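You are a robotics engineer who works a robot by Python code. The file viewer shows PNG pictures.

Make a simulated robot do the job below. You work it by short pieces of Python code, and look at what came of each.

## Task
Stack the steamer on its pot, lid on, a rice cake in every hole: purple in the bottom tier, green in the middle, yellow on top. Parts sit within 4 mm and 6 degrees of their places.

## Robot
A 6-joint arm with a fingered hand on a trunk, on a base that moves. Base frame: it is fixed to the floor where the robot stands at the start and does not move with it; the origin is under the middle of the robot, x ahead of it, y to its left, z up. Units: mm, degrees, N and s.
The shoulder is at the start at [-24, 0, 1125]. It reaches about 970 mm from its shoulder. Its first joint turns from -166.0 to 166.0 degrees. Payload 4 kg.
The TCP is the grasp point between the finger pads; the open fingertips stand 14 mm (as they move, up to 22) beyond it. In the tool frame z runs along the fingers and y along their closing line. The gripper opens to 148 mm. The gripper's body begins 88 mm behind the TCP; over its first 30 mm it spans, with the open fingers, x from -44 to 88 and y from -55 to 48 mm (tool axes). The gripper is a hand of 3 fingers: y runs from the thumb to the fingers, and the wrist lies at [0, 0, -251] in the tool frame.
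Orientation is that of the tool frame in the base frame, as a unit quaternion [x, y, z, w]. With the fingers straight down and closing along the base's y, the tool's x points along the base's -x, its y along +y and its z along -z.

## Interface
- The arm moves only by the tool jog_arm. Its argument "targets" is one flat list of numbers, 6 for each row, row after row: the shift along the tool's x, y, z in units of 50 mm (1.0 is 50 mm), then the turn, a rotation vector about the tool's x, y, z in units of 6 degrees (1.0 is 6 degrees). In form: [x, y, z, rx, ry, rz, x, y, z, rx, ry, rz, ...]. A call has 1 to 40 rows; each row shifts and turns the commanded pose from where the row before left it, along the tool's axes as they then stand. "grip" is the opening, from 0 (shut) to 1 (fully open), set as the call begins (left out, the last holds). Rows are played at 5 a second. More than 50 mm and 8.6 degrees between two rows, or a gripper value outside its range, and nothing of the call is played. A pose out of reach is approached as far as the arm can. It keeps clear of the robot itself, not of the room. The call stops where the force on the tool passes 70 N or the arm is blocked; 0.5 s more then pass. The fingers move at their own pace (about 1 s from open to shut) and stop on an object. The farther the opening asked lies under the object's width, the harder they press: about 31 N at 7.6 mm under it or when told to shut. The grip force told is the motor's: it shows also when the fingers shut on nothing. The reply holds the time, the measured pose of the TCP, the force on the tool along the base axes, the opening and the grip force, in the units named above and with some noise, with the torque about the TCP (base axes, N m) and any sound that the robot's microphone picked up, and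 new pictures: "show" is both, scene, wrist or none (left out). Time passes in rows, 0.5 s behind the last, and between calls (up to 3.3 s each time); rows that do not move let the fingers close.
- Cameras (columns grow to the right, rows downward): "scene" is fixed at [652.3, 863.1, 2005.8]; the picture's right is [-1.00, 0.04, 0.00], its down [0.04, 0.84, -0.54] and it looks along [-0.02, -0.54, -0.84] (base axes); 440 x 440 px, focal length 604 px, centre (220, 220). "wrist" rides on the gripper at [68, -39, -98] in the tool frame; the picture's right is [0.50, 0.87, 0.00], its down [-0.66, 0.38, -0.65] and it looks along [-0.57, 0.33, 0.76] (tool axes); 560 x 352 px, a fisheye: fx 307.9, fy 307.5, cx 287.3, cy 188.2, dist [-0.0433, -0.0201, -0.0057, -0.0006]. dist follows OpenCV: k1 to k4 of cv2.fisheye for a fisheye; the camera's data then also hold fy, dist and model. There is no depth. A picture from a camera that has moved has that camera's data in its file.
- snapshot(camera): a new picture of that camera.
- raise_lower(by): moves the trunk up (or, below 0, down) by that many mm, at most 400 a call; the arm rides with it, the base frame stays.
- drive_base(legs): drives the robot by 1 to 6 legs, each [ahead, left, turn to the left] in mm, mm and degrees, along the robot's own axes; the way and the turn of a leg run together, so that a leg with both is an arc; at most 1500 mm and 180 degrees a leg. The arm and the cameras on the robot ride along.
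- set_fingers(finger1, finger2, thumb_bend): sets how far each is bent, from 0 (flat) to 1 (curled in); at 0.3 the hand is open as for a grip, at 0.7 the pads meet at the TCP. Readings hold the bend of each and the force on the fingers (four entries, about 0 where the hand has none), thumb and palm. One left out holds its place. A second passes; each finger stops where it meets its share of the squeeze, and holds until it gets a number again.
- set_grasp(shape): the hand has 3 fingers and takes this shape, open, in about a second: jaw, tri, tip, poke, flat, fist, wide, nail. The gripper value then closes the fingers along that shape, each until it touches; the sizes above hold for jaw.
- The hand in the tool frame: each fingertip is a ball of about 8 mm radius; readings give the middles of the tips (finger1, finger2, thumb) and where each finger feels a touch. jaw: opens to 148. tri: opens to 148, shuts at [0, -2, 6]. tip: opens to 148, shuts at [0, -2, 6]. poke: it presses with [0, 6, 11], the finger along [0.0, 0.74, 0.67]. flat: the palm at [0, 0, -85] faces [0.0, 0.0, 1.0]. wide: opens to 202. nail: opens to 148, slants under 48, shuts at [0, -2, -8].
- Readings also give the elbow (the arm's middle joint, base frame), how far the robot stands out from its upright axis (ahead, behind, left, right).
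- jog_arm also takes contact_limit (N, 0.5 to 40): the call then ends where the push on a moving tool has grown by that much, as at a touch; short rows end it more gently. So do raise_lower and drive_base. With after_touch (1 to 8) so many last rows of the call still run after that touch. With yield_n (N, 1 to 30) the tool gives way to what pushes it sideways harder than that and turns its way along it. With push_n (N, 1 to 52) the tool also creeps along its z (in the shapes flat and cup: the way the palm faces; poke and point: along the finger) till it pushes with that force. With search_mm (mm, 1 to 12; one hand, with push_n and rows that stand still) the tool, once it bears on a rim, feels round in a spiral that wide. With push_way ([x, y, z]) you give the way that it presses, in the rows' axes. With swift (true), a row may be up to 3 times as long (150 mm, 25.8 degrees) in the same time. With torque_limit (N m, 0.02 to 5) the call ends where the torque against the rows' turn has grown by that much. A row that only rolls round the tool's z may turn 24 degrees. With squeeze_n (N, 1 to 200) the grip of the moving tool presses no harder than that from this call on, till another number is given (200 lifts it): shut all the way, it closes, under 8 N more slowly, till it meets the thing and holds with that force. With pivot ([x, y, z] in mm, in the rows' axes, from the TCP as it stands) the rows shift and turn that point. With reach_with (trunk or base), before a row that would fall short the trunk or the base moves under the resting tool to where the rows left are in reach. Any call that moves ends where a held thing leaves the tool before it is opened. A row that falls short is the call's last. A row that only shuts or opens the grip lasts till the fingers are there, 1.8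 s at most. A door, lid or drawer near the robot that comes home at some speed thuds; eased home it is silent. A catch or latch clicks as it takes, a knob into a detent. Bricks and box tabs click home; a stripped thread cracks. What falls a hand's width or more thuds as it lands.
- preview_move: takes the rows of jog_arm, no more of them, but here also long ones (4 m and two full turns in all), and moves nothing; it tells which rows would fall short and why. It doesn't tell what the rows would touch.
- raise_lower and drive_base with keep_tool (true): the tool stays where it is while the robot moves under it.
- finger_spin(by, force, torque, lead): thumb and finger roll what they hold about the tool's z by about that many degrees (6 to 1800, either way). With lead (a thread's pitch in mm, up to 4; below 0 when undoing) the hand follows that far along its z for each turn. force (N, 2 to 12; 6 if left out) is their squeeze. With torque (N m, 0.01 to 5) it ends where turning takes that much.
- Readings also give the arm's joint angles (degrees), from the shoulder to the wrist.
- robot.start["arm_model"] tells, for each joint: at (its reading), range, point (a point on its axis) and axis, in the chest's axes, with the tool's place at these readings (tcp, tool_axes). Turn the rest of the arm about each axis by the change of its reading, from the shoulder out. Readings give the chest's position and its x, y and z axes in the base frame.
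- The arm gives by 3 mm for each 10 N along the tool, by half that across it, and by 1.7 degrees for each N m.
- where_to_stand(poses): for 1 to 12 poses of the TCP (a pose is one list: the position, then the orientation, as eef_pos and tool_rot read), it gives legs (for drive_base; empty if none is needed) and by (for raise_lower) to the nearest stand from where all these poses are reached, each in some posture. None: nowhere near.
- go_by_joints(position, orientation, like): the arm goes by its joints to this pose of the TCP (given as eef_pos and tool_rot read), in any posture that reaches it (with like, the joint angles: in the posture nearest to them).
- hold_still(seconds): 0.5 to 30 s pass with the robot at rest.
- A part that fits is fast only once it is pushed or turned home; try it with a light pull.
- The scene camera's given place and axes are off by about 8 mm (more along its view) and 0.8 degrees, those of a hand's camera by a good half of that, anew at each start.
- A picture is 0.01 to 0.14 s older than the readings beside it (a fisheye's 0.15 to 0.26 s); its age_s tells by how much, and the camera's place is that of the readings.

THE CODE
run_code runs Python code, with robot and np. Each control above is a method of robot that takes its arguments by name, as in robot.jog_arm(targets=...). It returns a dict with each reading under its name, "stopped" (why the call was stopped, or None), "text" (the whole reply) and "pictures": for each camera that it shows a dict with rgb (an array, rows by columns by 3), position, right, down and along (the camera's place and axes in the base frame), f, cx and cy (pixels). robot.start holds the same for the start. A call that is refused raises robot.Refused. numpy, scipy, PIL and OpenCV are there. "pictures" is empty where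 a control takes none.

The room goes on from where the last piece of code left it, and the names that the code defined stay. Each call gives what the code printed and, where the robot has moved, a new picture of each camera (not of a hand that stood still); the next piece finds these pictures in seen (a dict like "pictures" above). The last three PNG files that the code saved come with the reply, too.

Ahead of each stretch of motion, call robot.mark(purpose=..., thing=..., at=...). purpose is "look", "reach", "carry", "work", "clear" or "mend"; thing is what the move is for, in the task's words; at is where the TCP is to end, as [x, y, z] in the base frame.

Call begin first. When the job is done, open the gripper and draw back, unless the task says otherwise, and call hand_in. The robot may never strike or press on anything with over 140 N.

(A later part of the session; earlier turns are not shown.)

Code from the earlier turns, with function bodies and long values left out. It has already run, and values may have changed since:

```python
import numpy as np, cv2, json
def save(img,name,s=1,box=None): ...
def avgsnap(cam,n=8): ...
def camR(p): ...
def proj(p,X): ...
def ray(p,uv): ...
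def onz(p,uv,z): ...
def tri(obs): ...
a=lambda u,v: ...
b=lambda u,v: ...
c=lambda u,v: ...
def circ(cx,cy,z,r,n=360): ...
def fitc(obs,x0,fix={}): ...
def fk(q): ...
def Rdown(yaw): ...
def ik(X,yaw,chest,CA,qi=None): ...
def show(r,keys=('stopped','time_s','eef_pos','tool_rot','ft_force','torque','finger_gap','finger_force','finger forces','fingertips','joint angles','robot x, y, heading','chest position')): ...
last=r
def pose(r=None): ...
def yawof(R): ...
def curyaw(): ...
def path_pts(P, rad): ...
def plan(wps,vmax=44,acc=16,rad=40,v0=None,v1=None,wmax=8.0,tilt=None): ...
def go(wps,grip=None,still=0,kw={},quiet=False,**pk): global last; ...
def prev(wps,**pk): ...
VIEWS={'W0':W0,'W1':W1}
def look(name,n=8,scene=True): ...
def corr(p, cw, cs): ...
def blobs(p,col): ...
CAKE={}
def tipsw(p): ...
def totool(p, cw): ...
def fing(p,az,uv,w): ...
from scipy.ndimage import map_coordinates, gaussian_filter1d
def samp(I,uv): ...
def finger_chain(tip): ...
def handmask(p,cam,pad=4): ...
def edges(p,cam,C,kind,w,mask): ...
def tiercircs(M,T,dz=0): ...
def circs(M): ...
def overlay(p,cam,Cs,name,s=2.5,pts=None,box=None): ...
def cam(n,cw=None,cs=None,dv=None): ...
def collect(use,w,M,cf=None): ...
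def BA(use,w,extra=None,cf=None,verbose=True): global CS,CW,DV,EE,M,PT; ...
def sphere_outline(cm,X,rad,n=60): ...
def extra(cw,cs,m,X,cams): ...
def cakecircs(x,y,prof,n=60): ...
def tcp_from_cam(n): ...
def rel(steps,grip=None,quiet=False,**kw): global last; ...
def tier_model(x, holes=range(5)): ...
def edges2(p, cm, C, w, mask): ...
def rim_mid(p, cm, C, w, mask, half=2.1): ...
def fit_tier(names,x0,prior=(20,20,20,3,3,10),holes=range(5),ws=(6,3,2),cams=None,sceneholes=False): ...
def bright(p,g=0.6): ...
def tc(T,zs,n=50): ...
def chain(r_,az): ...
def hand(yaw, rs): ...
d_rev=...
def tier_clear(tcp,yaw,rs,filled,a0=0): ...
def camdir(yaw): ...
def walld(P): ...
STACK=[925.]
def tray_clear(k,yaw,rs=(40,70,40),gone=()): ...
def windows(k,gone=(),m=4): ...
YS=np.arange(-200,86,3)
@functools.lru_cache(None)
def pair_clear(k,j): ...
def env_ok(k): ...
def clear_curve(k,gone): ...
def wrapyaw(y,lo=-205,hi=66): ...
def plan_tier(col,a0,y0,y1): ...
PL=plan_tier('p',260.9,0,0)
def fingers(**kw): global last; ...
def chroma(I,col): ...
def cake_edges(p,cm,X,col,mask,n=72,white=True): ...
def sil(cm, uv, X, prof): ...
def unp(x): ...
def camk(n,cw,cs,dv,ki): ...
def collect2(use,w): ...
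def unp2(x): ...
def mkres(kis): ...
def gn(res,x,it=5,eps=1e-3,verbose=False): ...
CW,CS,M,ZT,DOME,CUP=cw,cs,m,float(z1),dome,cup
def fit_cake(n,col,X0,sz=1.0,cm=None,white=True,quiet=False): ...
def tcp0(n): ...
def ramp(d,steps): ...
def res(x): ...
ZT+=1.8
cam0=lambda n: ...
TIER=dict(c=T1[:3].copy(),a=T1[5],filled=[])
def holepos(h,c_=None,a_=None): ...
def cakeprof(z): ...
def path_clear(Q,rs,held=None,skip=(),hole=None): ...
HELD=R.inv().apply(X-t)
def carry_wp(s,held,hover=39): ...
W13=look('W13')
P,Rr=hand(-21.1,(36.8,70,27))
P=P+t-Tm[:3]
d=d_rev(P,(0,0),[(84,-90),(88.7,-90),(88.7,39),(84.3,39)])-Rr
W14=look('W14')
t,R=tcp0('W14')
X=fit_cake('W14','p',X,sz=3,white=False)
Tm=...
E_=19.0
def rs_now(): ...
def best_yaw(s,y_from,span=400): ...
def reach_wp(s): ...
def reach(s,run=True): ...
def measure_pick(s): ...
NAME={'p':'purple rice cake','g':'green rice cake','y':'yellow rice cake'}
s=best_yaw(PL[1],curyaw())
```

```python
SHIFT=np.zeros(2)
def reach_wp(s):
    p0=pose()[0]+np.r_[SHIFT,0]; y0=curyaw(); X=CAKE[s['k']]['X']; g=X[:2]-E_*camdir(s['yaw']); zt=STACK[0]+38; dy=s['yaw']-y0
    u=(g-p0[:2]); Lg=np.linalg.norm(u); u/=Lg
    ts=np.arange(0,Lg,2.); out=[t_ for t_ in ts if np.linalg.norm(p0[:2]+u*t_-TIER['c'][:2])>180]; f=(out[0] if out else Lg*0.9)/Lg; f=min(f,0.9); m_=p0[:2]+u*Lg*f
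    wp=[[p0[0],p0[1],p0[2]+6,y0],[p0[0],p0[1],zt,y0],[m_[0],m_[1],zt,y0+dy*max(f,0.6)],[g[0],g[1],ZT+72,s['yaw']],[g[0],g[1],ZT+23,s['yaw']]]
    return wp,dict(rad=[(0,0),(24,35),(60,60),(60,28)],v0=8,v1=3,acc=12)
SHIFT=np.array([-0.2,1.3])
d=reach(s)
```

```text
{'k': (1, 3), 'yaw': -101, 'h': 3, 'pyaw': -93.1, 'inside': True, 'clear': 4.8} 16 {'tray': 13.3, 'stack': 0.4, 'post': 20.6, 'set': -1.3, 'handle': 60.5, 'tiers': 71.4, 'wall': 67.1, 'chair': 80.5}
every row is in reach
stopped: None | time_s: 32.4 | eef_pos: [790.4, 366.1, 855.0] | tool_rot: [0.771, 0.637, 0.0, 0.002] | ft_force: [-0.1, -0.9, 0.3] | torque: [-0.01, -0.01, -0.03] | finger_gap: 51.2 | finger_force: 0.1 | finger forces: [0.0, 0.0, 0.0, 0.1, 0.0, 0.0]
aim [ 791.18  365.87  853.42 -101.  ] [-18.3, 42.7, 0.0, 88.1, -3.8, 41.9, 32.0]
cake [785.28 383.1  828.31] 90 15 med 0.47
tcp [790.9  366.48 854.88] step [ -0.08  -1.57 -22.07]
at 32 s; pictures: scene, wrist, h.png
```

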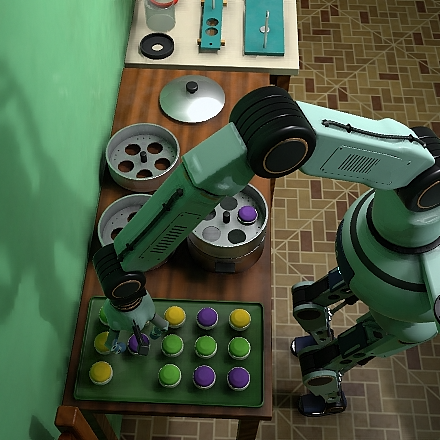

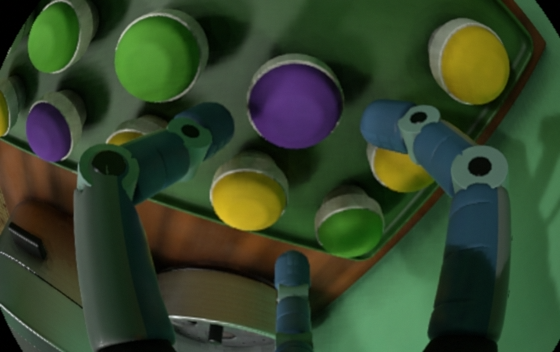

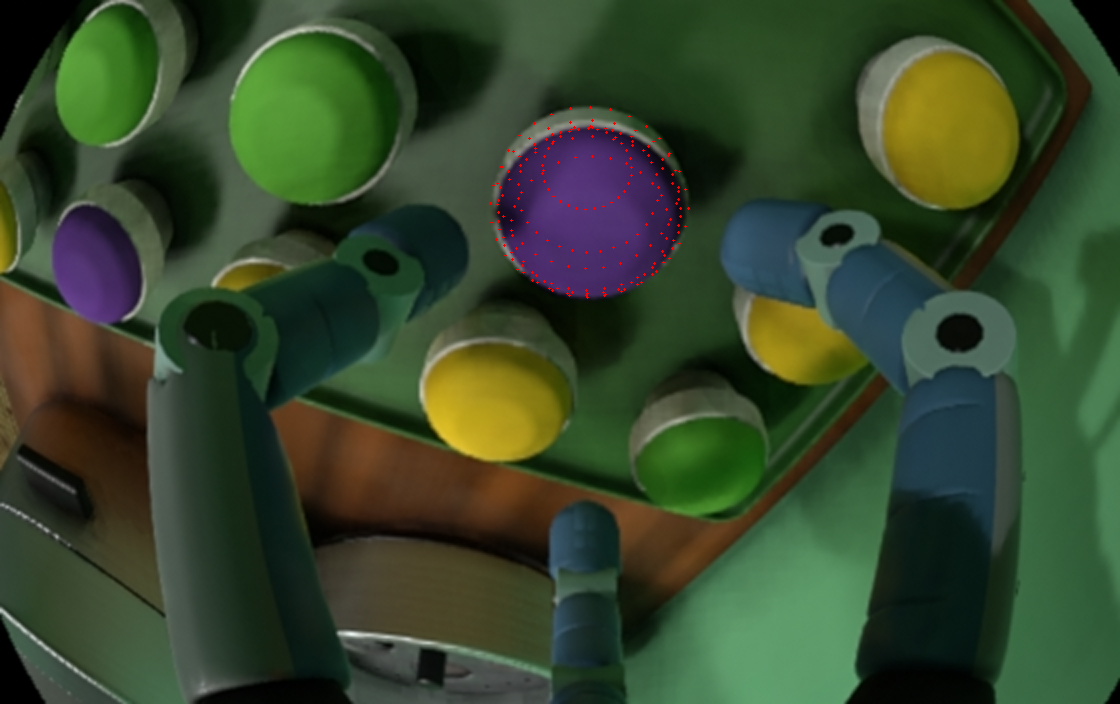

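```python
def pick(s,dz=0):
    global HELD
    col=CAKE[s['k']]['col']; d=s['d']+[0,0,dz]
    robot.mark(purpose='reach',thing=NAME[col],at=[float(v) for v in pose()[0]+d])
    rel(ramp(d,[6,8,6,2.5]),quiet=True); show(last,('stopped','eef_pos','ft_force','finger forces'))
    assert last['stopped'] is None and max(last['finger forces'])<1.0, 'touched'
    fingers(finger1=0.60,thumb_bend=0.572)
    w=look('G',4,scene=False); t,R=tcp0('G'); X=fit_cake('G',col,t+R.apply(s['want']-[1,0,1]),sz=2,white=False); HELD=R.inv().apply(X-t); print('held',HELD)
    overlay(w,cam0('G'),cakecircs(*X[:2],[(X[2]+a_,b_) for a_,b_ in CUP+DOME],30),'g.png',2)
    CAKE[s['k']]['on']=False
pick(s,dz=1)
```

```text
stopped: None | eef_pos: [792.4, 365.5, 834.0] | ft_force: [-1.0, 0.0, 0.2] | finger forces: [0.0, 0.0, 0.0, 0.0, 0.0, 0.1]
stopped: None | time_s: 34.8 | eef_pos: [790.8, 364.7, 835.1] | ft_force: [-0.1, -0.3, 0.5] | finger_gap: 42.3 | finger_force: 1.3 | bend: [0.56, 0.36, 0.58] | finger forces: [1.4, 0.1, 0.1, 0.1, 1.4, 0.0] | fingertips: [[29.5, 16.3, 6.9], [-60.7, 34.5, 6.0], [0.0, -32.7, 6.2]] | touch: [[25.0, 11.2, 6.9], None, [4.0, -26.3, 6.5]]
cake [783.95 383.32 832.9 ] 68 0 med 0.55
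held [16.25 -9.49  2.5 ]
at 35 s; pictures: scene, wrist, g.png
```

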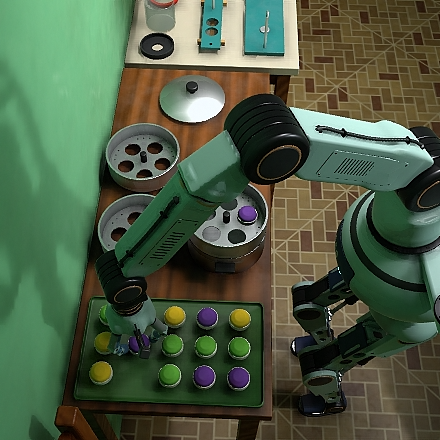

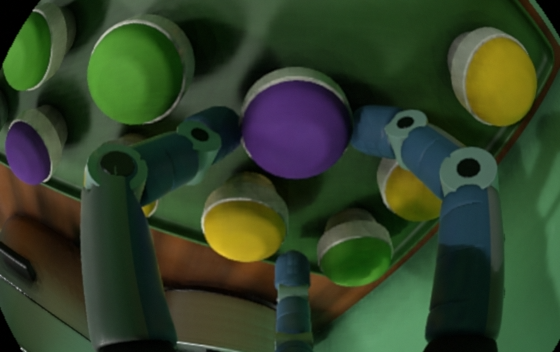

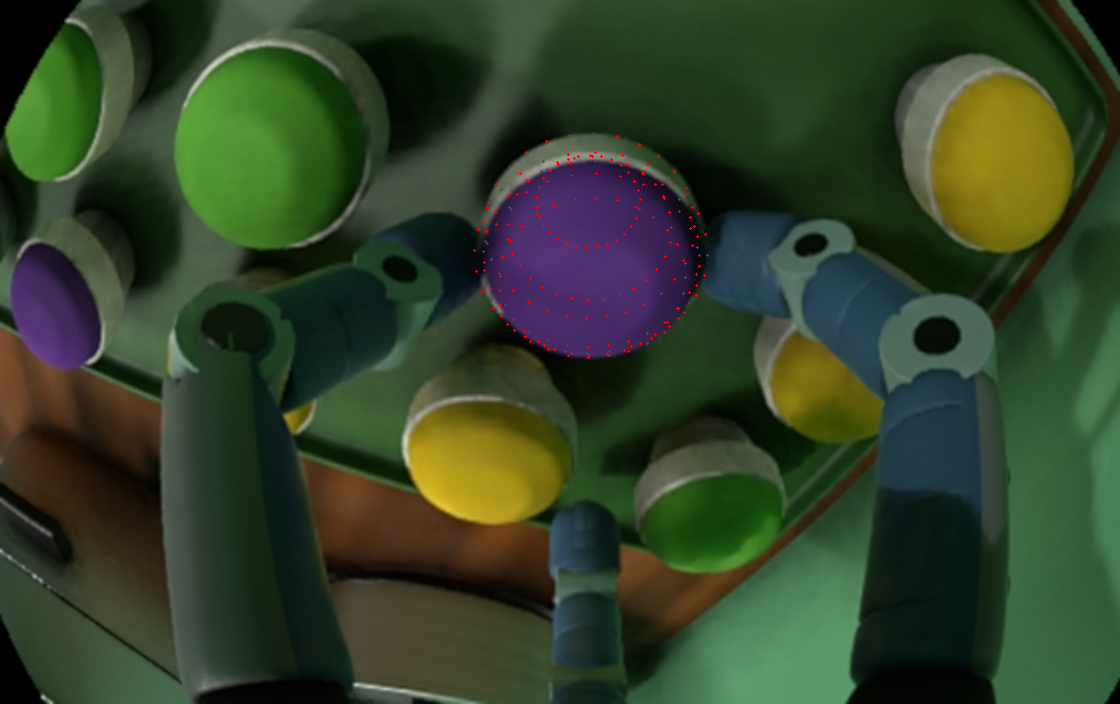

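```python
def measure_place(s):
    global HELD
    col=CAKE[s['k']]['col']; w=look('P',4,scene=False); t,R=tcp0('P'); X=fit_cake('P',col,t+R.apply(HELD),white=False,sz=1); HELD=R.inv().apply(X-t)
    Tm=fit_tier(['P'],np.r_[TIER['c'],0,0,TIER['a']],cams={'P':cam0('P')},prior=(5,5,5,.3,.3,2),holes=[h for h in range(5) if h!=s['h'] and h not in TIER['filled']])
    H=holepos(s['h'],Tm[:3],Tm[5]); s['d']=H+[0,0,12.5]-X; s['Tm']=Tm; print('tcp',t,'held',HELD,'hole',H,'step',s['d'])
    tt=t+s['d']-Tm[:3]; print(tier_clear(tt,curyaw(),rs_now(),TIER['filled'],Tm[5]),tier_clear(tt,curyaw(),(38,70,38),TIER['filled'],Tm[5]))
    overlay(w,cam0('P'),list(tier_model(Tm).values())+cakecircs(*X[:2],[(X[2]+a_,b_) for a_,b_ in CUP+DOME],30),'p.png',2)
def carry(s):
    wp,pk=carry_wp(s,HELD,hover=37); rows,Q=plan(wp,**pk); pc=path_clear(Q,rs_now(),HELD,skip=[s['k']]); print(len(rows),pc)
    pv=robot.preview_move(targets=[float(x) for x in rows.ravel()])['text']; assert pv.startswith('every row'),pv
    assert min(v for k_,v in pc.items() if k_!='tray')>4 and pc['tray']>0
    robot.mark(purpose='carry',thing=NAME[CAKE[s['k']]['col']],at=[float(v) for v in wp[-1][:3]])
    go(wp,still=1,**pk); print('aim',np.array(wp[-1]),last['joint angles'],last['fingertips'])
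    measure_place(s)
carry(s)
```

```text
14 {'tray': 7.6, 'stack': 12.5, 'post': 17.7, 'set': 11.8, 'handle': 26.4, 'tiers': 80.1, 'wall': 67.4, 'chair': 81.7}
stopped: None | time_s: 38.2 | eef_pos: [583.5, 157.4, 921.4] | tool_rot: [0.727, 0.686, 0.001, -0.001] | ft_force: [-0.4, 0.9, -0.9] | torque: [-0.03, 0.01, -0.01] | finger_gap: 41.3 | finger_force: 2.2 | finger forces: [2.0, 0.0, 0.0, 0.0, 2.0, 0.0]
aim [584.23 156.74 922.8  -93.1 ] [5.6, 10.9, 0.0, 136.1, 2.3, 25.4, -4.2] [[27.8, 16.7, 7.1], [-60.7, 34.5, 6.0], [0.0, -32.2, 6.3]]
cake [578.6  171.71 914.62] 70 0 med 0.75
['P'] tier [596.56 129.87 886.8    0.03   0.17 259.96] rms px 0.54 180
tcp [584.59 158.26 922.47] held [13.05 -6.77  7.89] hole [575.92 172.26 886.8 ] step [ -2.68   0.55 -15.32]
{'wall': 5.1, 'post': 20.3, 'cakes': 7.1} {'wall': 2.7, 'post': 20.4, 'cakes': 8.0}
at 38 s; pictures: scene, wrist, p.png
```

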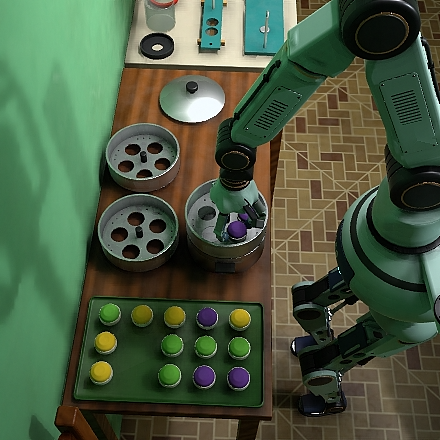

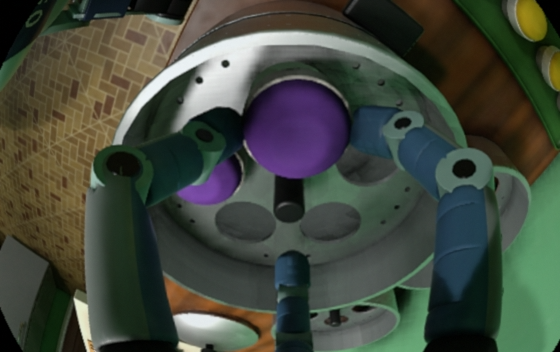

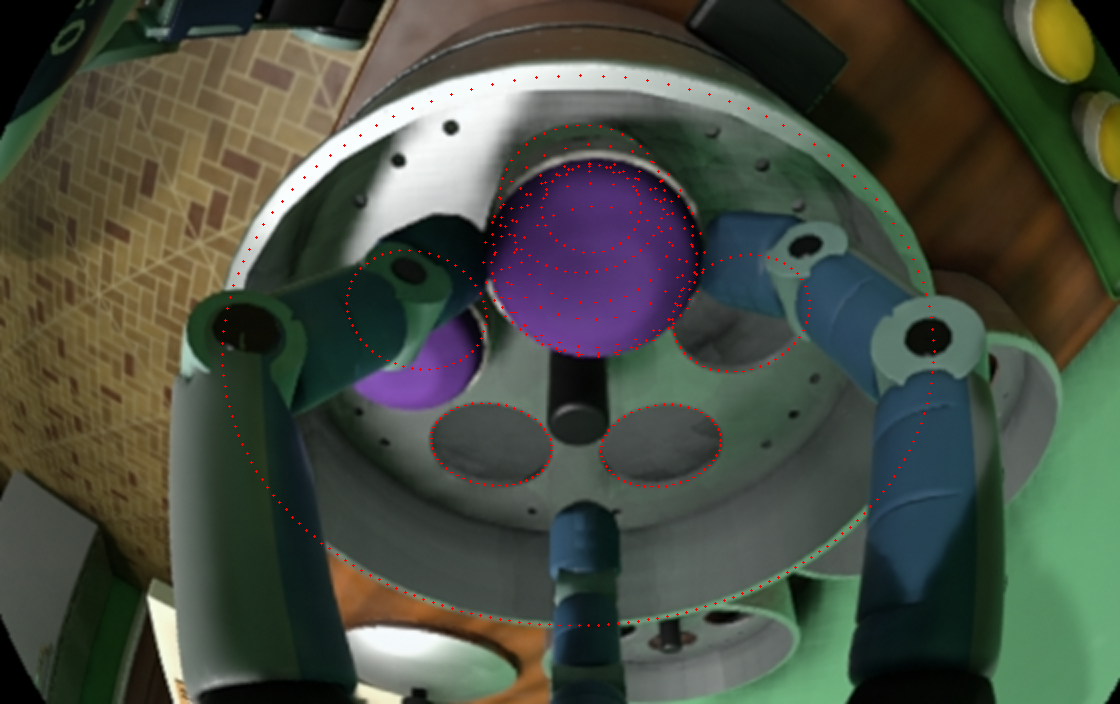

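```python
def cake_edges(p,cm,X,col,mask,n=72,white=True):
    u0=proj(cm,X)[0]; rad=22*cm['f']/np.linalg.norm(X-cm['position']); H,W=mask.shape
    an=np.linspace(0,2*np.pi,n,endpoint=False); D=np.c_[np.cos(an),np.sin(an)]; ts=np.arange(0,rad*1.9+6,.25)
    G=u0+D[:,None]*ts[None,:,None]; I=samp(p['rgb'],G); R_,G_,B_=I[...,0],I[...,1],I[...,2]
    ch={'p':(R_+B_)/2-G_,'y':(R_+G_)/2-B_,'g':G_-(R_*0.3+B_*0.7)}[col]
    g=-gaussian_filter1d(ch,2.5,axis=1,order=1)*4; wh=I.min(-1); gw=-gaussian_filter1d(wh,2.5,axis=1,order=1)
    A=[];B=[]; lo=int(rad*0.6*4); hi=int(rad*1.25*4)
    def ok(u): return 3<u[0]<W-3 and 3<u[1]<H-3 and not mask[int(u[1]),int(u[0])]
    for i in range(n):
        j=lo+int(np.argmax(g[i,lo:hi]))
        if g[i,j]<5 or not ok(G[i,j]): continue
        A.append(G[i,j])
        if white and j+8<len(ts) and wh[i,j+7]>85 and np.ptp(I[i,j+7])<45:
            e=np.where(wh[i,j+7:]<48)[0]
            if len(e):
                j2=j+7+e[0]; j2=j2-10+int(np.argmax(gw[i,j2-10:j2+3]))
                if ok(G[i,j2]) and gw[i,j2]>3: B.append(G[i,j2])
    return np.array(A).reshape(-1,2),np.array(B).reshape(-1,2)
for n in ['W11','W12','W13','W14','G','P']:
    t,R=tcp0(n); X=fit_cake(n,'p',t+R.apply([16,-8,3]),white=False,sz=10); print(n,R.inv().apply(X-t))
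HELD=np.array([16,-9,2.5]); measure_place(s)
save(bright(VIEWS['P'],.6)['rgb'],'a.png',5,(200,40,400,200)); save(bright(VIEWS['G'],.6)['rgb'],'b.png',5,(200,40,400,200))
```

```text
cake [790.21 450.02 832.67] 69 0 med 0.41
W11 [15.05 -5.87  0.52]
cake [552.13 125.9  926.26] 67 0 med 0.42
W12 [14.44 -3.07  1.7 ]
cake [551.07 123.37 901.75] 69 0 med 0.36
W13 [13.76 -4.18  2.26]
cake [549.66 123.1  897.83] 82 0 med 0.28
W14 [15.3  -4.69  6.32]
cake [784.12 383.59 833.23] 67 0 med 0.34
G [16.55 -9.37  2.16]
cake [576.63 175.37 919.44] 52 0 med 0.62
P [16.6  -8.96  3.08]
cake [576.58 175.46 919.63] 50 0 med 0.54
['P'] tier [596.57 129.86 886.79   0.02   0.17 259.97] rms px 0.57 181
tcp [584.59 158.26 922.47] held [16.69 -9.01  2.9 ] hole [575.92 172.25 886.79] step [ -0.66  -3.21 -20.34]
{'wall': 6.2, 'post': 23.9, 'cakes': 3.1} {'wall': 4.3, 'post': 24.0, 'cakes': 3.8}
at 38 s; pictures: p.png, a.png, b.png
```

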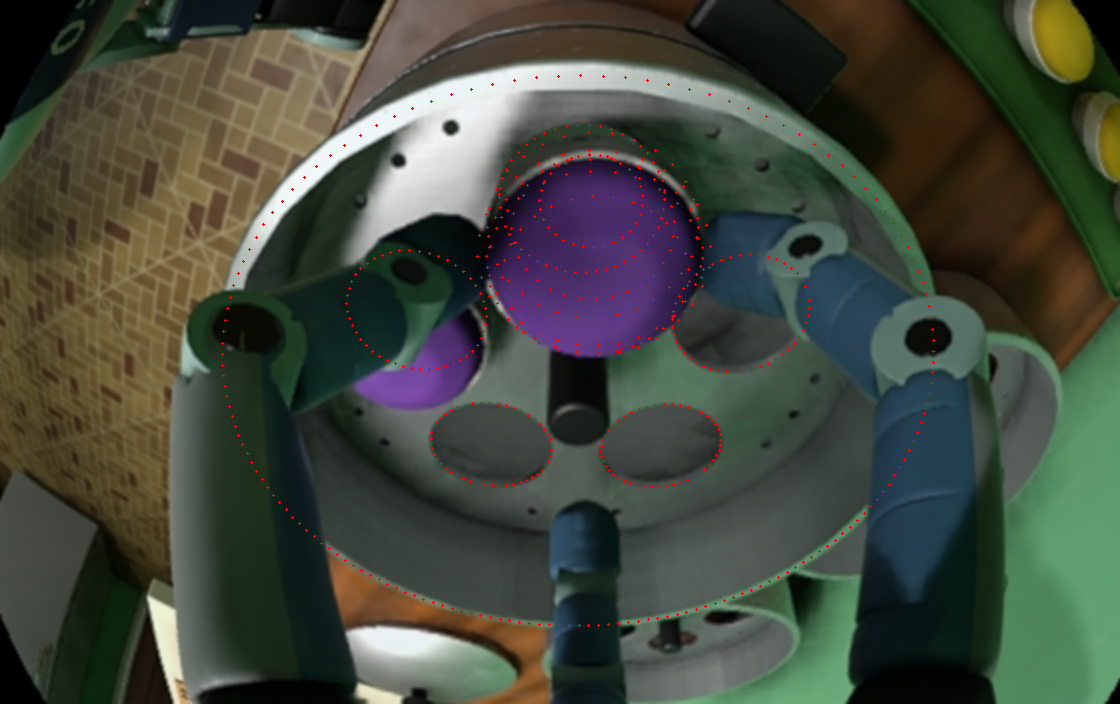

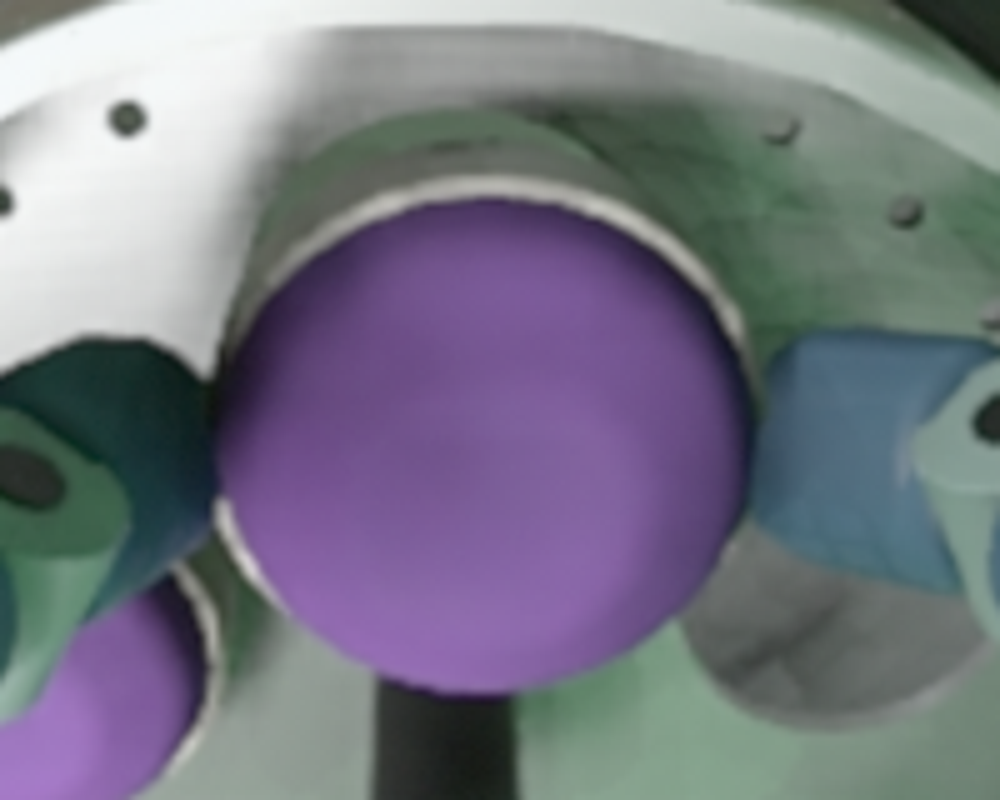

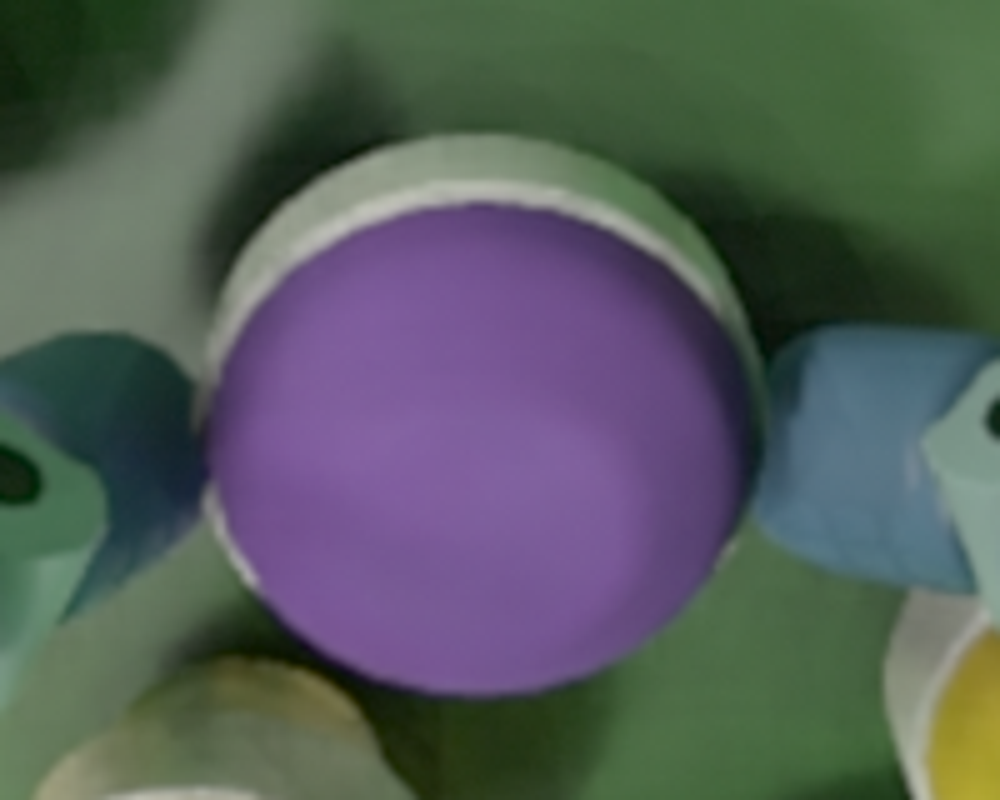

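```python
def place(s,b1=0.540,bt=0.540):
    global SHIFT
    col=CAKE[s['k']]['col']; d=s['d'].copy(); assert np.hypot(*d[:2])<7 and -30<d[2]<-10
    robot.mark(purpose='carry',thing=NAME[col],at=[float(v) for v in pose()[0]+d])
    h=-d[2]; first=[[d[0]*.5,d[1]*.5,-4.0]]*2; rest=h-8-5; n=int(np.ceil(rest/4.8))
    rel(first+[[0,0,-rest/n]]*n+[[0,0,-2.2],[0,0,-1.6],[0,0,-1.2]],contact_limit=2.5,quiet=True); show(last,('stopped','eef_pos','ft_force','finger forces','fingertips'))
    look('Q',4,scene=False); t,R=tcp0('Q'); X=fit_cake('Q',col,t+R.apply(HELD),white=False,sz=1,quiet=True)
    hs=[h_ for h_ in range(5) if h_!=s['h'] and h_ not in TIER['filled']]
    Tm=fit_tier(['Q'],np.r_[TIER['c'],0,0,TIER['a']],cams={'Q':cam0('Q')},prior=(5,5,5,.3,.3,2 if hs else .1),holes=hs); off=X-holepos(s['h'],Tm[:3],Tm[5]); print('before release, cake from hole',off)
    assert off[2]<19 and np.hypot(*off[:2])<4,'not low enough'
    robot.mark(purpose='clear',thing=NAME[col],at=list(last['eef_pos']))
    fingers(finger1=b1,thumb_bend=bt)
    w=look('R',4,scene=False); t,R=tcp0('R'); X=fit_cake('R',col,X-[0,0,1],white=False,sz=4,quiet=True)
    Tm=fit_tier(['R'],Tm,cams={'R':cam0('R')},prior=(5,5,5,.3,.3,2 if hs else .1),holes=hs); off=X-holepos(s['h'],Tm[:3],Tm[5]); print('after release, cake from hole',off)
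    TIER['filled'].append(s['h']); s['off']=off
    f=np.array(last['fingertips']); lat=np.array([0.5,0.866,0]); e=(R.inv().apply(X-t)-(f[0]+f[2])/2)@lat; SHIFT=np.clip(R.apply(lat*e)[:2],-1.5,1.5); print('shift',SHIFT)
    overlay(bright(w,.8),cam0('R'),list(tier_model(Tm).values())+cakecircs(*X[:2],[(X[2]+a_,b_) for a_,b_ in CUP+DOME],30),'r.png',2)
place(s)
```

```text
stopped: stopped in row 6: the force on the tool changed by as much as was asked; the commanded pose now lies on the row's line, as far along as the tool got | eef_pos: [585.3, 154.6, 904.4] | ft_force: [-0.6, -0.1, 0.6] | finger forces: [2.0, 0.1, 0.0, 0.0, 1.2, 0.0] | fingertips: [[26.6, 16.6, 6.9], [-60.7, 34.5, 6.0], [-0.1, -33.2, 6.0]]
['Q'] tier [596.93 129.7  887.24  -0.06   0.15 260.11] rms px 0.49 169
before release, cake from hole [ 0.53 -1.84 13.08]
stopped: None | time_s: 41.0 | eef_pos: [585.2, 154.4, 904.4] | ft_force: [-0.8, -0.4, -0.6] | finger_gap: 49.6 | finger_force: 0.1 | bend: [0.54, 0.36, 0.54] | finger forces: [0.0, 0.0, 0.1, 0.0, 0.0, 0.0] | fingertips: [[30.4, 18.6, 6.0], [-60.7, 34.5, 6.0], [0.0, -38.4, 6.1]]
['R'] tier [596.9  129.58 887.37  -0.09   0.08 260.14] rms px 0.48 169
after release, cake from hole [ 0.52 -2.29  9.51]
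shift [0.76 0.38]
at 41 s; pictures: scene, wrist, r.png
```

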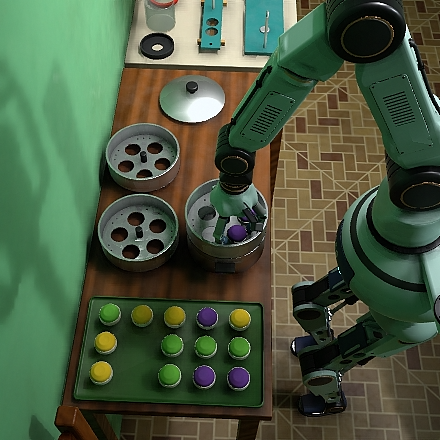

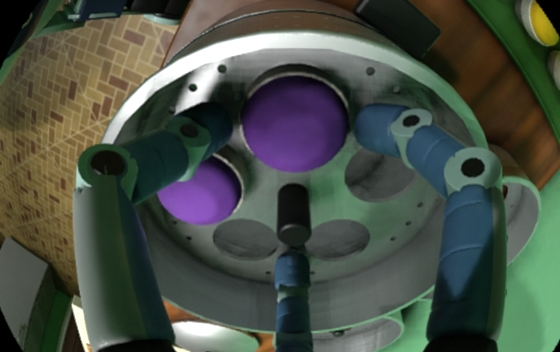

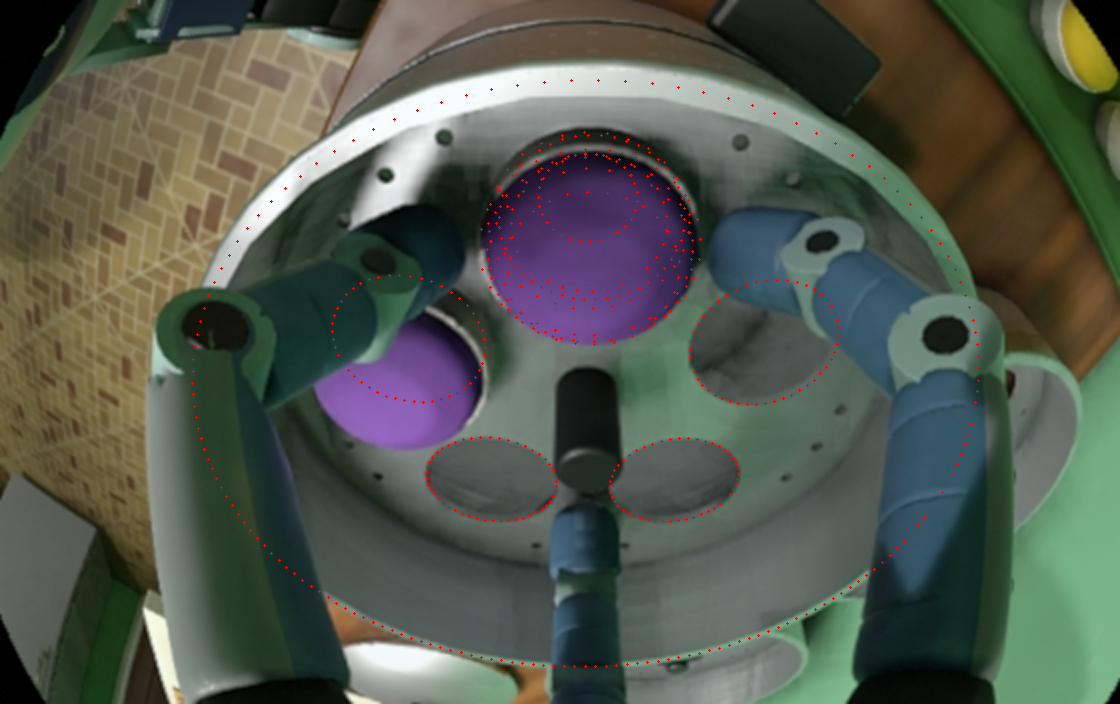

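```python
def tune_place(s):
    H=holepos(s['h'])-TIER['c']; y0=s.setdefault('pyaw0',s['pyaw']); best=None
    for dy in range(-15,16,3):
        y=y0+dy
        if y>64: continue
        tt=np.r_[H[:2]-18.5*camdir(y),17]; cl=tier_clear(tt,y,(38,70,38),TIER['filled'],TIER['a']); sc_=min(min(cl.values()),6)-0.02*abs(dy)
        if best is None or sc_>best[0]: best=(sc_,y,cl)
    s['pyaw']=round(best[1],1); print('place yaw',y0,'->',s['pyaw'],best[2])
WZ=5.5
def measure_pick(s):
    k=s['k']; col=CAKE[k]['col']; w=look('H',4,scene=False); t,R=tcp0('H')
    X=fit_cake('H',col,np.r_[CAKE[k]['X'][:2],ZT],sz=0.7)
    f=np.array(last['fingertips']); lat=np.array([0.5,0.866,0]); want=E_*np.array([0.866,-0.5,0])+lat*0.6*((f[0]+f[2])/2@lat)+[0,0,WZ]
    d=X-(t+Rdown(curyaw()).apply(want)); print('tcp',t,'step',d,'cake vs map',X[:2]-CAKE[k]['X'][:2])
    overlay(w,cam0('H'),cakecircs(*X[:2],[(X[2]+a_,b_) for a_,b_ in CUP+DOME],30),'h.png',2)
    s['d']=d; s['want']=want; return d
s=PL[2]; tune_place(s); best_yaw(s,curyaw()); d=reach(s)
```

```text
place yaw -129.1 -> -120.1 {'wall': 9.6, 'post': 36.0, 'cakes': 7.7}
{'k': (2, 0), 'yaw': -101, 'h': 0, 'pyaw': -120.1, 'inside': False, 'clear': 7.1, 'pyaw0': -129.1} 13 {'tray': 13.4, 'stack': 7.0, 'post': 26.6, 'set': 0.8, 'handle': 23.5, 'tiers': 88.6, 'wall': 253.7, 'chair': 181.2}
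every row is in reach
stopped: None | time_s: 43.9 | eef_pos: [589.1, 446.3, 851.8] | tool_rot: [0.771, 0.637, -0.001, 0.001] | ft_force: [0.1, -0.8, 0.1] | torque: [-0.01, 0.0, 0.02] | finger_gap: 49.6 | finger_force: 0.1 | finger forces: [0.0, 0.0, 0.0, 0.1, 0.1, 0.0]
aim [ 591.77  445.89  853.42 -101.  ] [-37.1, 30.4, 0.0, 119.7, -11.6, 24.4, 58.3]
cake [587.05 462.48 829.85] 87 34 med 0.39
tcp [588.96 444.18 853.  ] step [  4.34   0.36 -17.65] cake vs map [ 1.47 -1.38]
at 44 s; pictures: scene, wrist, h.png
```

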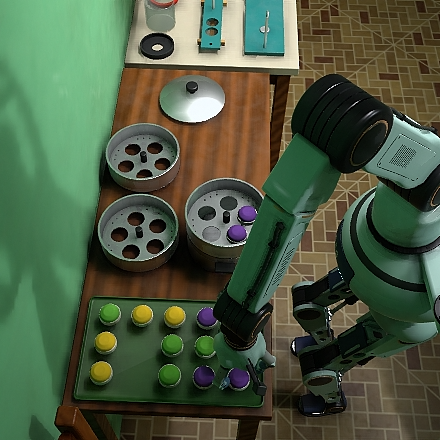

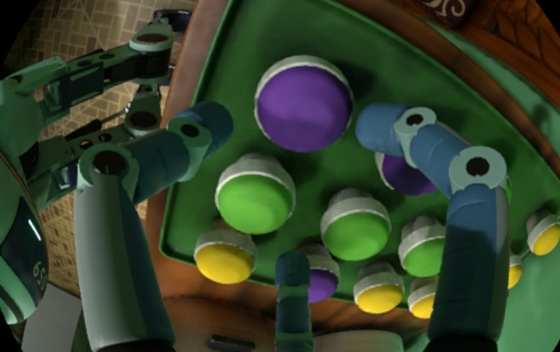

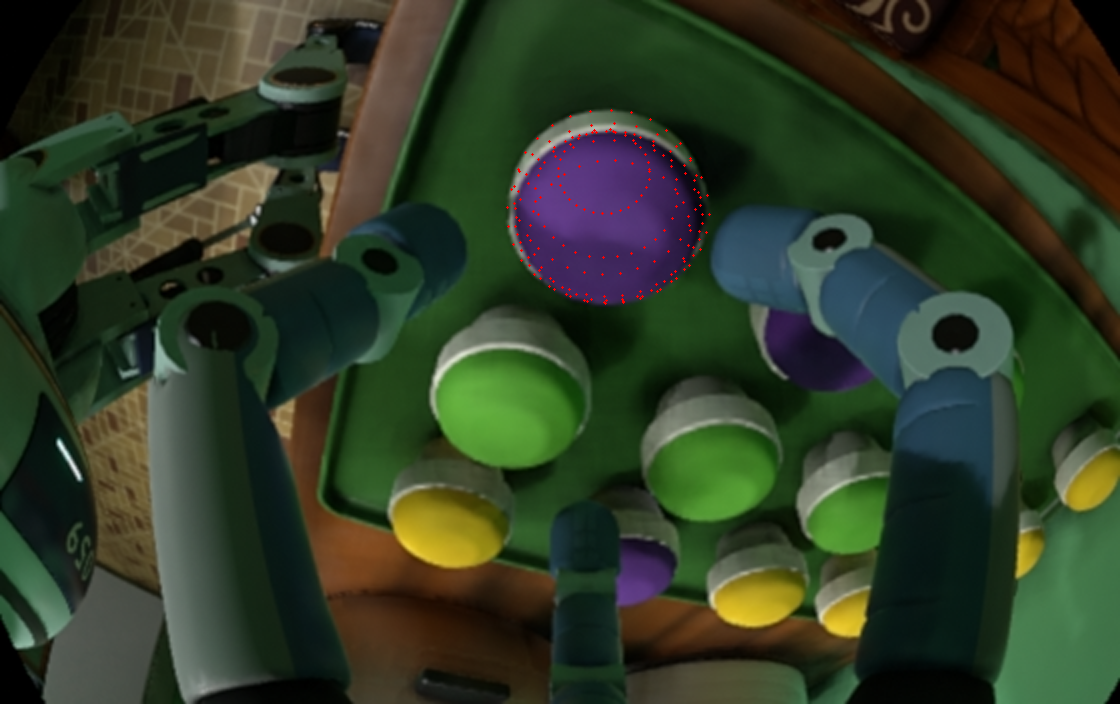

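```python
def ramp(d,steps):
    w=np.array(steps,float); w/=w.sum(); c_=np.cumsum(w); f=np.minimum(1,c_/0.4); fl=np.diff(np.r_[0,f])
    return [[d[0]*a_,d[1]*a_,d[2]*b_] for a_,b_ in zip(fl,w)]
def pick(s,dz=0):
    global HELD
    col=CAKE[s['k']]['col']; d=s['d']+[0,0,dz]; assert np.hypot(*d[:2])<7 and -25<d[2]<-11
    robot.mark(purpose='reach',thing=NAME[col],at=[float(v) for v in pose()[0]+d])
    rel(ramp(d,[5,7,6,2.5]),quiet=True); show(last,('stopped','eef_pos','ft_force','finger forces'))
    assert last['stopped'] is None and max(last['finger forces'])<1.0, 'touched'
    fingers(finger1=0.605,thumb_bend=0.577)
    w=look('G',4,scene=False); t,R=tcp0('G'); X=fit_cake('G',col,t+R.apply(s['want']-[1,0,1.2]),sz=1,white=False); HELD=R.inv().apply(X-t); print('held',HELD)
    overlay(w,cam0('G'),cakecircs(*X[:2],[(X[2]+a_,b_) for a_,b_ in CUP+DOME],30),'g.png',2)
    ff=last['finger forces']; assert ff[0]>1 and ff[4]>1 and abs(np.hypot(*HELD[:2])-18)<3.5 and 0<HELD[2]<7.5,'poor pinch'
    CAKE[s['k']]['on']=False
pick(s); carry(s)
```

```text
stopped: None | eef_pos: [593.5, 445.7, 835.1] | ft_force: [0.6, -0.4, -0.4] | finger forces: [0.0, 0.1, 0.0, 0.1, 0.1, 0.0]
stopped: None | time_s: 46.3 | eef_pos: [593.3, 445.7, 835.3] | ft_force: [-0.5, 0.7, 0.4] | finger_gap: 41.3 | finger_force: 1.9 | bend: [0.56, 0.36, 0.58] | finger forces: [2.0, 0.0, 0.0, 0.0, 2.2, 0.1] | fingertips: [[27.6, 17.1, 6.0], [-60.7, 34.5, 6.0], [-0.5, -32.2, 5.4]] | touch: [[24.8, 11.1, 7.0], None, [3.0, -25.9, 7.6]]
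cake [587.63 462.3  831.83] 67 0 med 0.42
held [16.09 -9.37  3.64]
16 {'tray': 5.6, 'stack': 13.4, 'post': 18.2, 'set': 14.6, 'handle': 77.2, 'tiers': 98.9, 'wall': 244.0, 'chair': 179.7}
stopped: None | time_s: 49.7 | eef_pos: [588.9, 65.9, 925.5] | tool_rot: [0.865, 0.502, -0.003, 0.001] | ft_force: [0.3, 0.4, 0.0] | torque: [-0.03, 0.0, -0.01] | finger_gap: 41.4 | finger_force: 1.4 | finger forces: [1.9, 0.1, 0.0, 0.0, 1.9, 0.0]
aim [ 588.15   66.05  922.8  -120.1 ] [20.1, 13.4, 0.0, 131.5, 5.0, 28.1, 5.5] [[28.0, 17.8, 6.8], [-60.7, 34.5, 6.0], [0.2, -31.4, 5.5]]
cake [589.3   85.78 920.66] 66 0 med 0.51
['P'] tier [594.97 130.78 882.16  -0.21  -0.36 260.03] rms px 0.61 120
tcp [588.26  66.86 923.49] held [16.93 -8.54  2.76] hole [586.8   84.34 882.16] step [ -2.49  -1.44 -25.99]
{'wall': 9.1, 'post': 35.1, 'cakes': 10.2} {'wall': 7.9, 'post': 35.4, 'cakes': 7.7}
at 50 s; pictures: scene, wrist, g.png, p.png
```

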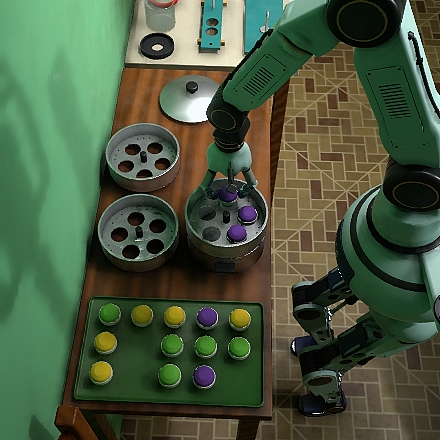

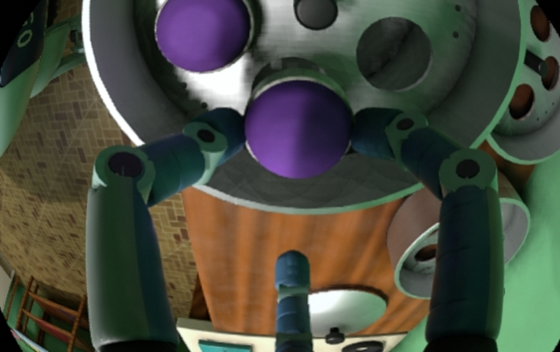

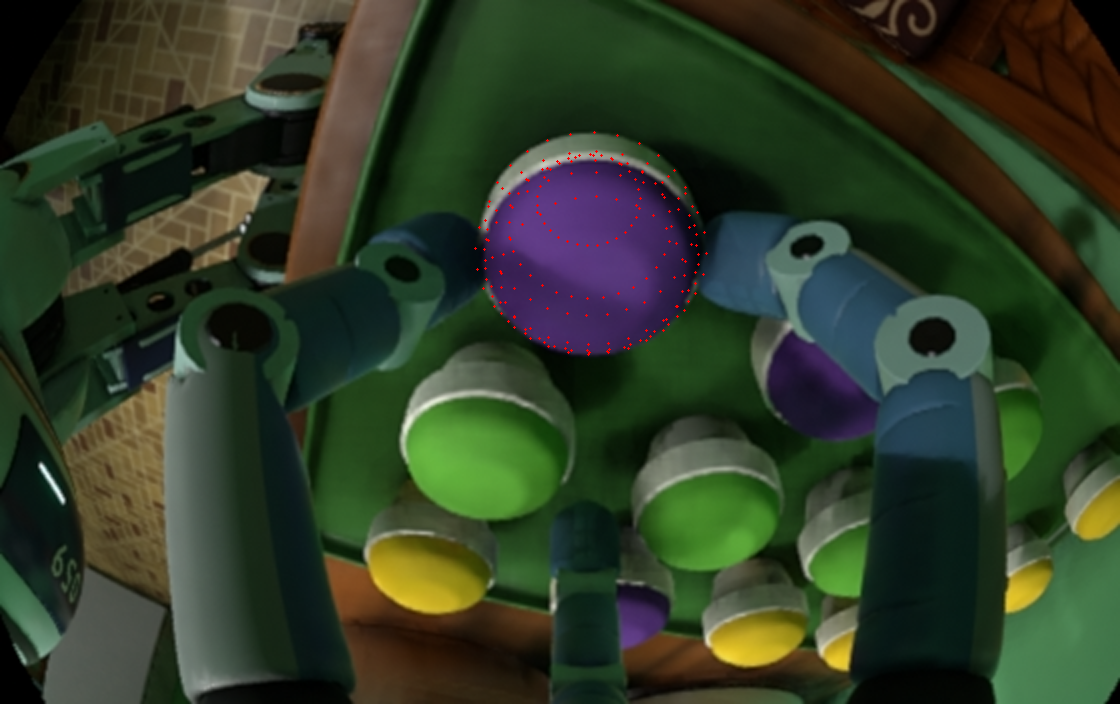

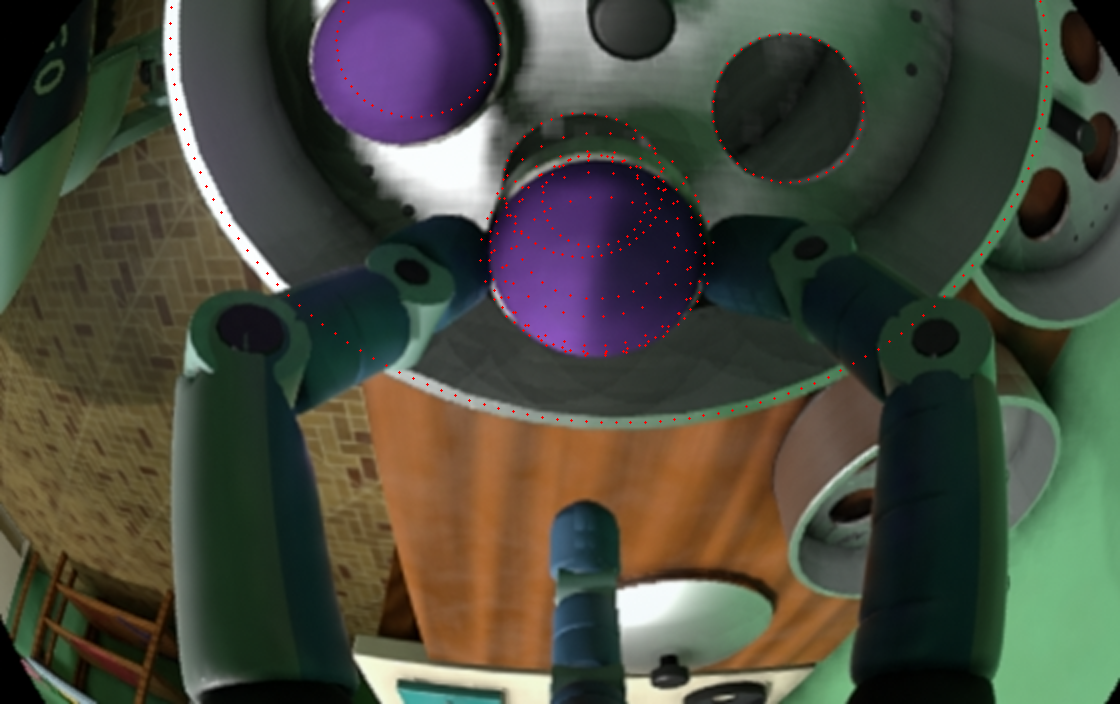

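```python
s['d']=np.array([-2.4,-0.9,-24.0]); place(s)
```

```text
stopped: stopped in row 7: the force on the tool changed by as much as was asked; the commanded pose now lies on the row's line, as far along as the tool got | eef_pos: [586.5, 65.3, 903.9] | ft_force: [-0.1, -0.5, -0.3] | finger forces: [1.4, 0.0, 0.0, 0.0, 0.5, 0.1] | fingertips: [[27.4, 16.8, 5.9], [-60.7, 34.5, 6.0], [-0.1, -33.6, 5.0]]
['Q'] tier [594.89 130.1  885.12  -0.34  -0.15 259.46] rms px 0.6 101
before release, cake from hole [-0.62  0.22 14.27]
stopped: None | time_s: 52.6 | eef_pos: [586.3, 65.3, 904.0] | ft_force: [-1.3, -0.3, -1.2] | finger_gap: 49.3 | finger_force: 0.4 | bend: [0.55, 0.36, 0.53] | finger forces: [0.2, 0.0, 0.0, 0.1, 0.0, 0.0] | fingertips: [[31.5, 19.4, 6.0], [-60.7, 34.5, 6.0], [0.5, -36.8, 5.8]]
['R'] tier [594.84 129.99 885.14  -0.28  -0.2  259.74] rms px 0.53 95
after release, cake from hole [-0.65  0.49 12.9 ]
shift [-0.24 -0.  ]
at 53 s; pictures: scene, wrist, r.png
```

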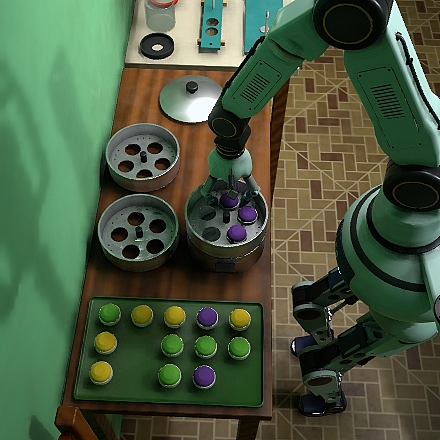

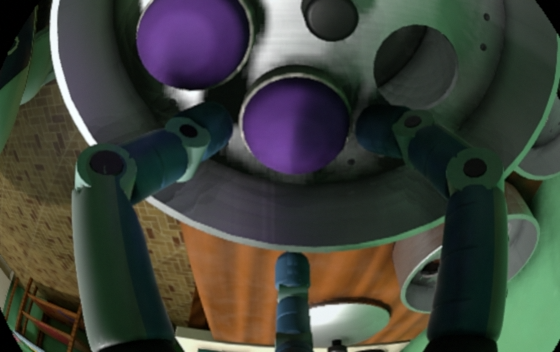

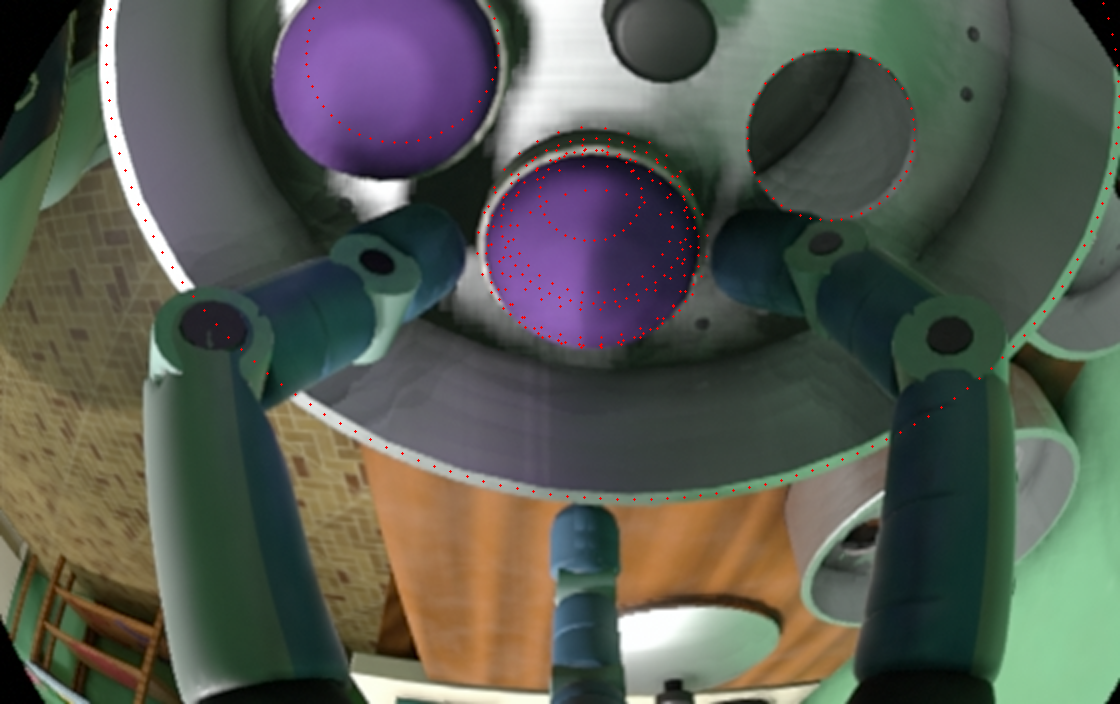

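```python
TIER['c']=np.array([595.8,130.4,885.8]); TIER['a']=259.9
s=PL[3]; tune_place(s); best_yaw(s,curyaw()); d=reach(s); pick(s); carry(s)
```

```text
place yaw -57.1 -> -51.1 {'wall': 11.2, 'post': 37.7, 'cakes': 6.0}
{'k': (0, 1), 'yaw': -95, 'h': 1, 'pyaw': -51.1, 'inside': False, 'clear': 7.8, 'pyaw0': -57.1} 13 {'tray': 18.2, 'stack': 8.5, 'post': 35.0, 'set': 0.4, 'handle': 46.9, 'tiers': 76.1, 'wall': 201.9, 'chair': 170.8}
every row is in reach
stopped: None | time_s: 55.6 | eef_pos: [653.5, 314.8, 854.9] | tool_rot: [0.739, 0.674, 0.003, 0.0] | ft_force: [-1.0, 0.1, -0.3] | torque: [0.03, -0.01, 0.0] | finger_gap: 49.9 | finger_force: 0.0 | finger forces: [0.0, 0.1, 0.0, 0.0, 0.1, 0.0]
aim [651.63 315.17 853.42 -95.  ] [-17.2, 28.7, 0.0, 120.3, -5.4, 23.6, 27.3]
cake [643.73 333.43 831.38] 90 0 med 0.45
tcp [654.09 315.39 854.82] step [ -2.7    0.65 -17.94] cake vs map [0.13 1.04]
stopped: None | eef_pos: [651.5, 316.0, 836.1] | ft_force: [-0.2, -0.1, -0.1] | finger forces: [0.1, 0.0, 0.0, 0.1, 0.0, 0.0]
stopped: None | time_s: 58.0 | eef_pos: [651.5, 315.9, 836.3] | ft_force: [-0.3, 0.1, -0.4] | finger_gap: 42.0 | finger_force: 1.6 | bend: [0.56, 0.36, 0.57] | finger forces: [1.4, 0.0, 0.0, 0.0, 1.3, 0.1] | fingertips: [[29.0, 17.5, 8.2], [-60.7, 34.5, 6.0], [-0.6, -31.9, 5.9]] | touch: [[25.9, 11.1, 7.5], None, [2.4, -26.6, 5.2]]
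cake [644.21 332.02 831.41] 64 0 med 0.43
held [15.6  -8.33  4.4 ]
13 {'tray': 12.0, 'stack': 14.8, 'post': 17.6, 'set': 13.3, 'handle': 46.7, 'tiers': 49.8, 'wall': 168.2, 'chair': 170.1}
stopped: None | time_s: 61.0 | eef_pos: [653.2, 101.9, 923.3] | tool_rot: [0.433, 0.902, 0.0, 0.001] | ft_force: [-0.2, -0.1, 0.2] | torque: [0.02, 0.01, -0.03] | finger_gap: 41.7 | finger_force: 1.6 | finger forces: [1.5, 0.0, 0.0, 0.1, 1.5, 0.1]
aim [653.67 101.28 922.8  -51.1 ] [12.5, 18.4, 0.0, 121.9, 3.0, 32.3, -53.7] [[29.0, 17.5, 8.2], [-60.7, 34.5, 6.0], [0.4, -31.2, 6.7]]
cake [637.67 108.67 918.22] 69 0 med 0.57
['P'] tier [597.01 129.85 884.36   0.62  -0.18 260.84] rms px 0.53 120
tcp [653.4  100.85 923.31] held [15.95 -7.38  5.07] hole [638.96 108.32 884.36] step [  1.29  -0.34 -21.36]
{'wall': 12.4, 'post': 36.2, 'cakes': 7.6} {'wall': 11.4, 'post': 36.6, 'cakes': 4.5}
at 61 s; pictures: scene, wrist, h.png, g.png, p.png
```

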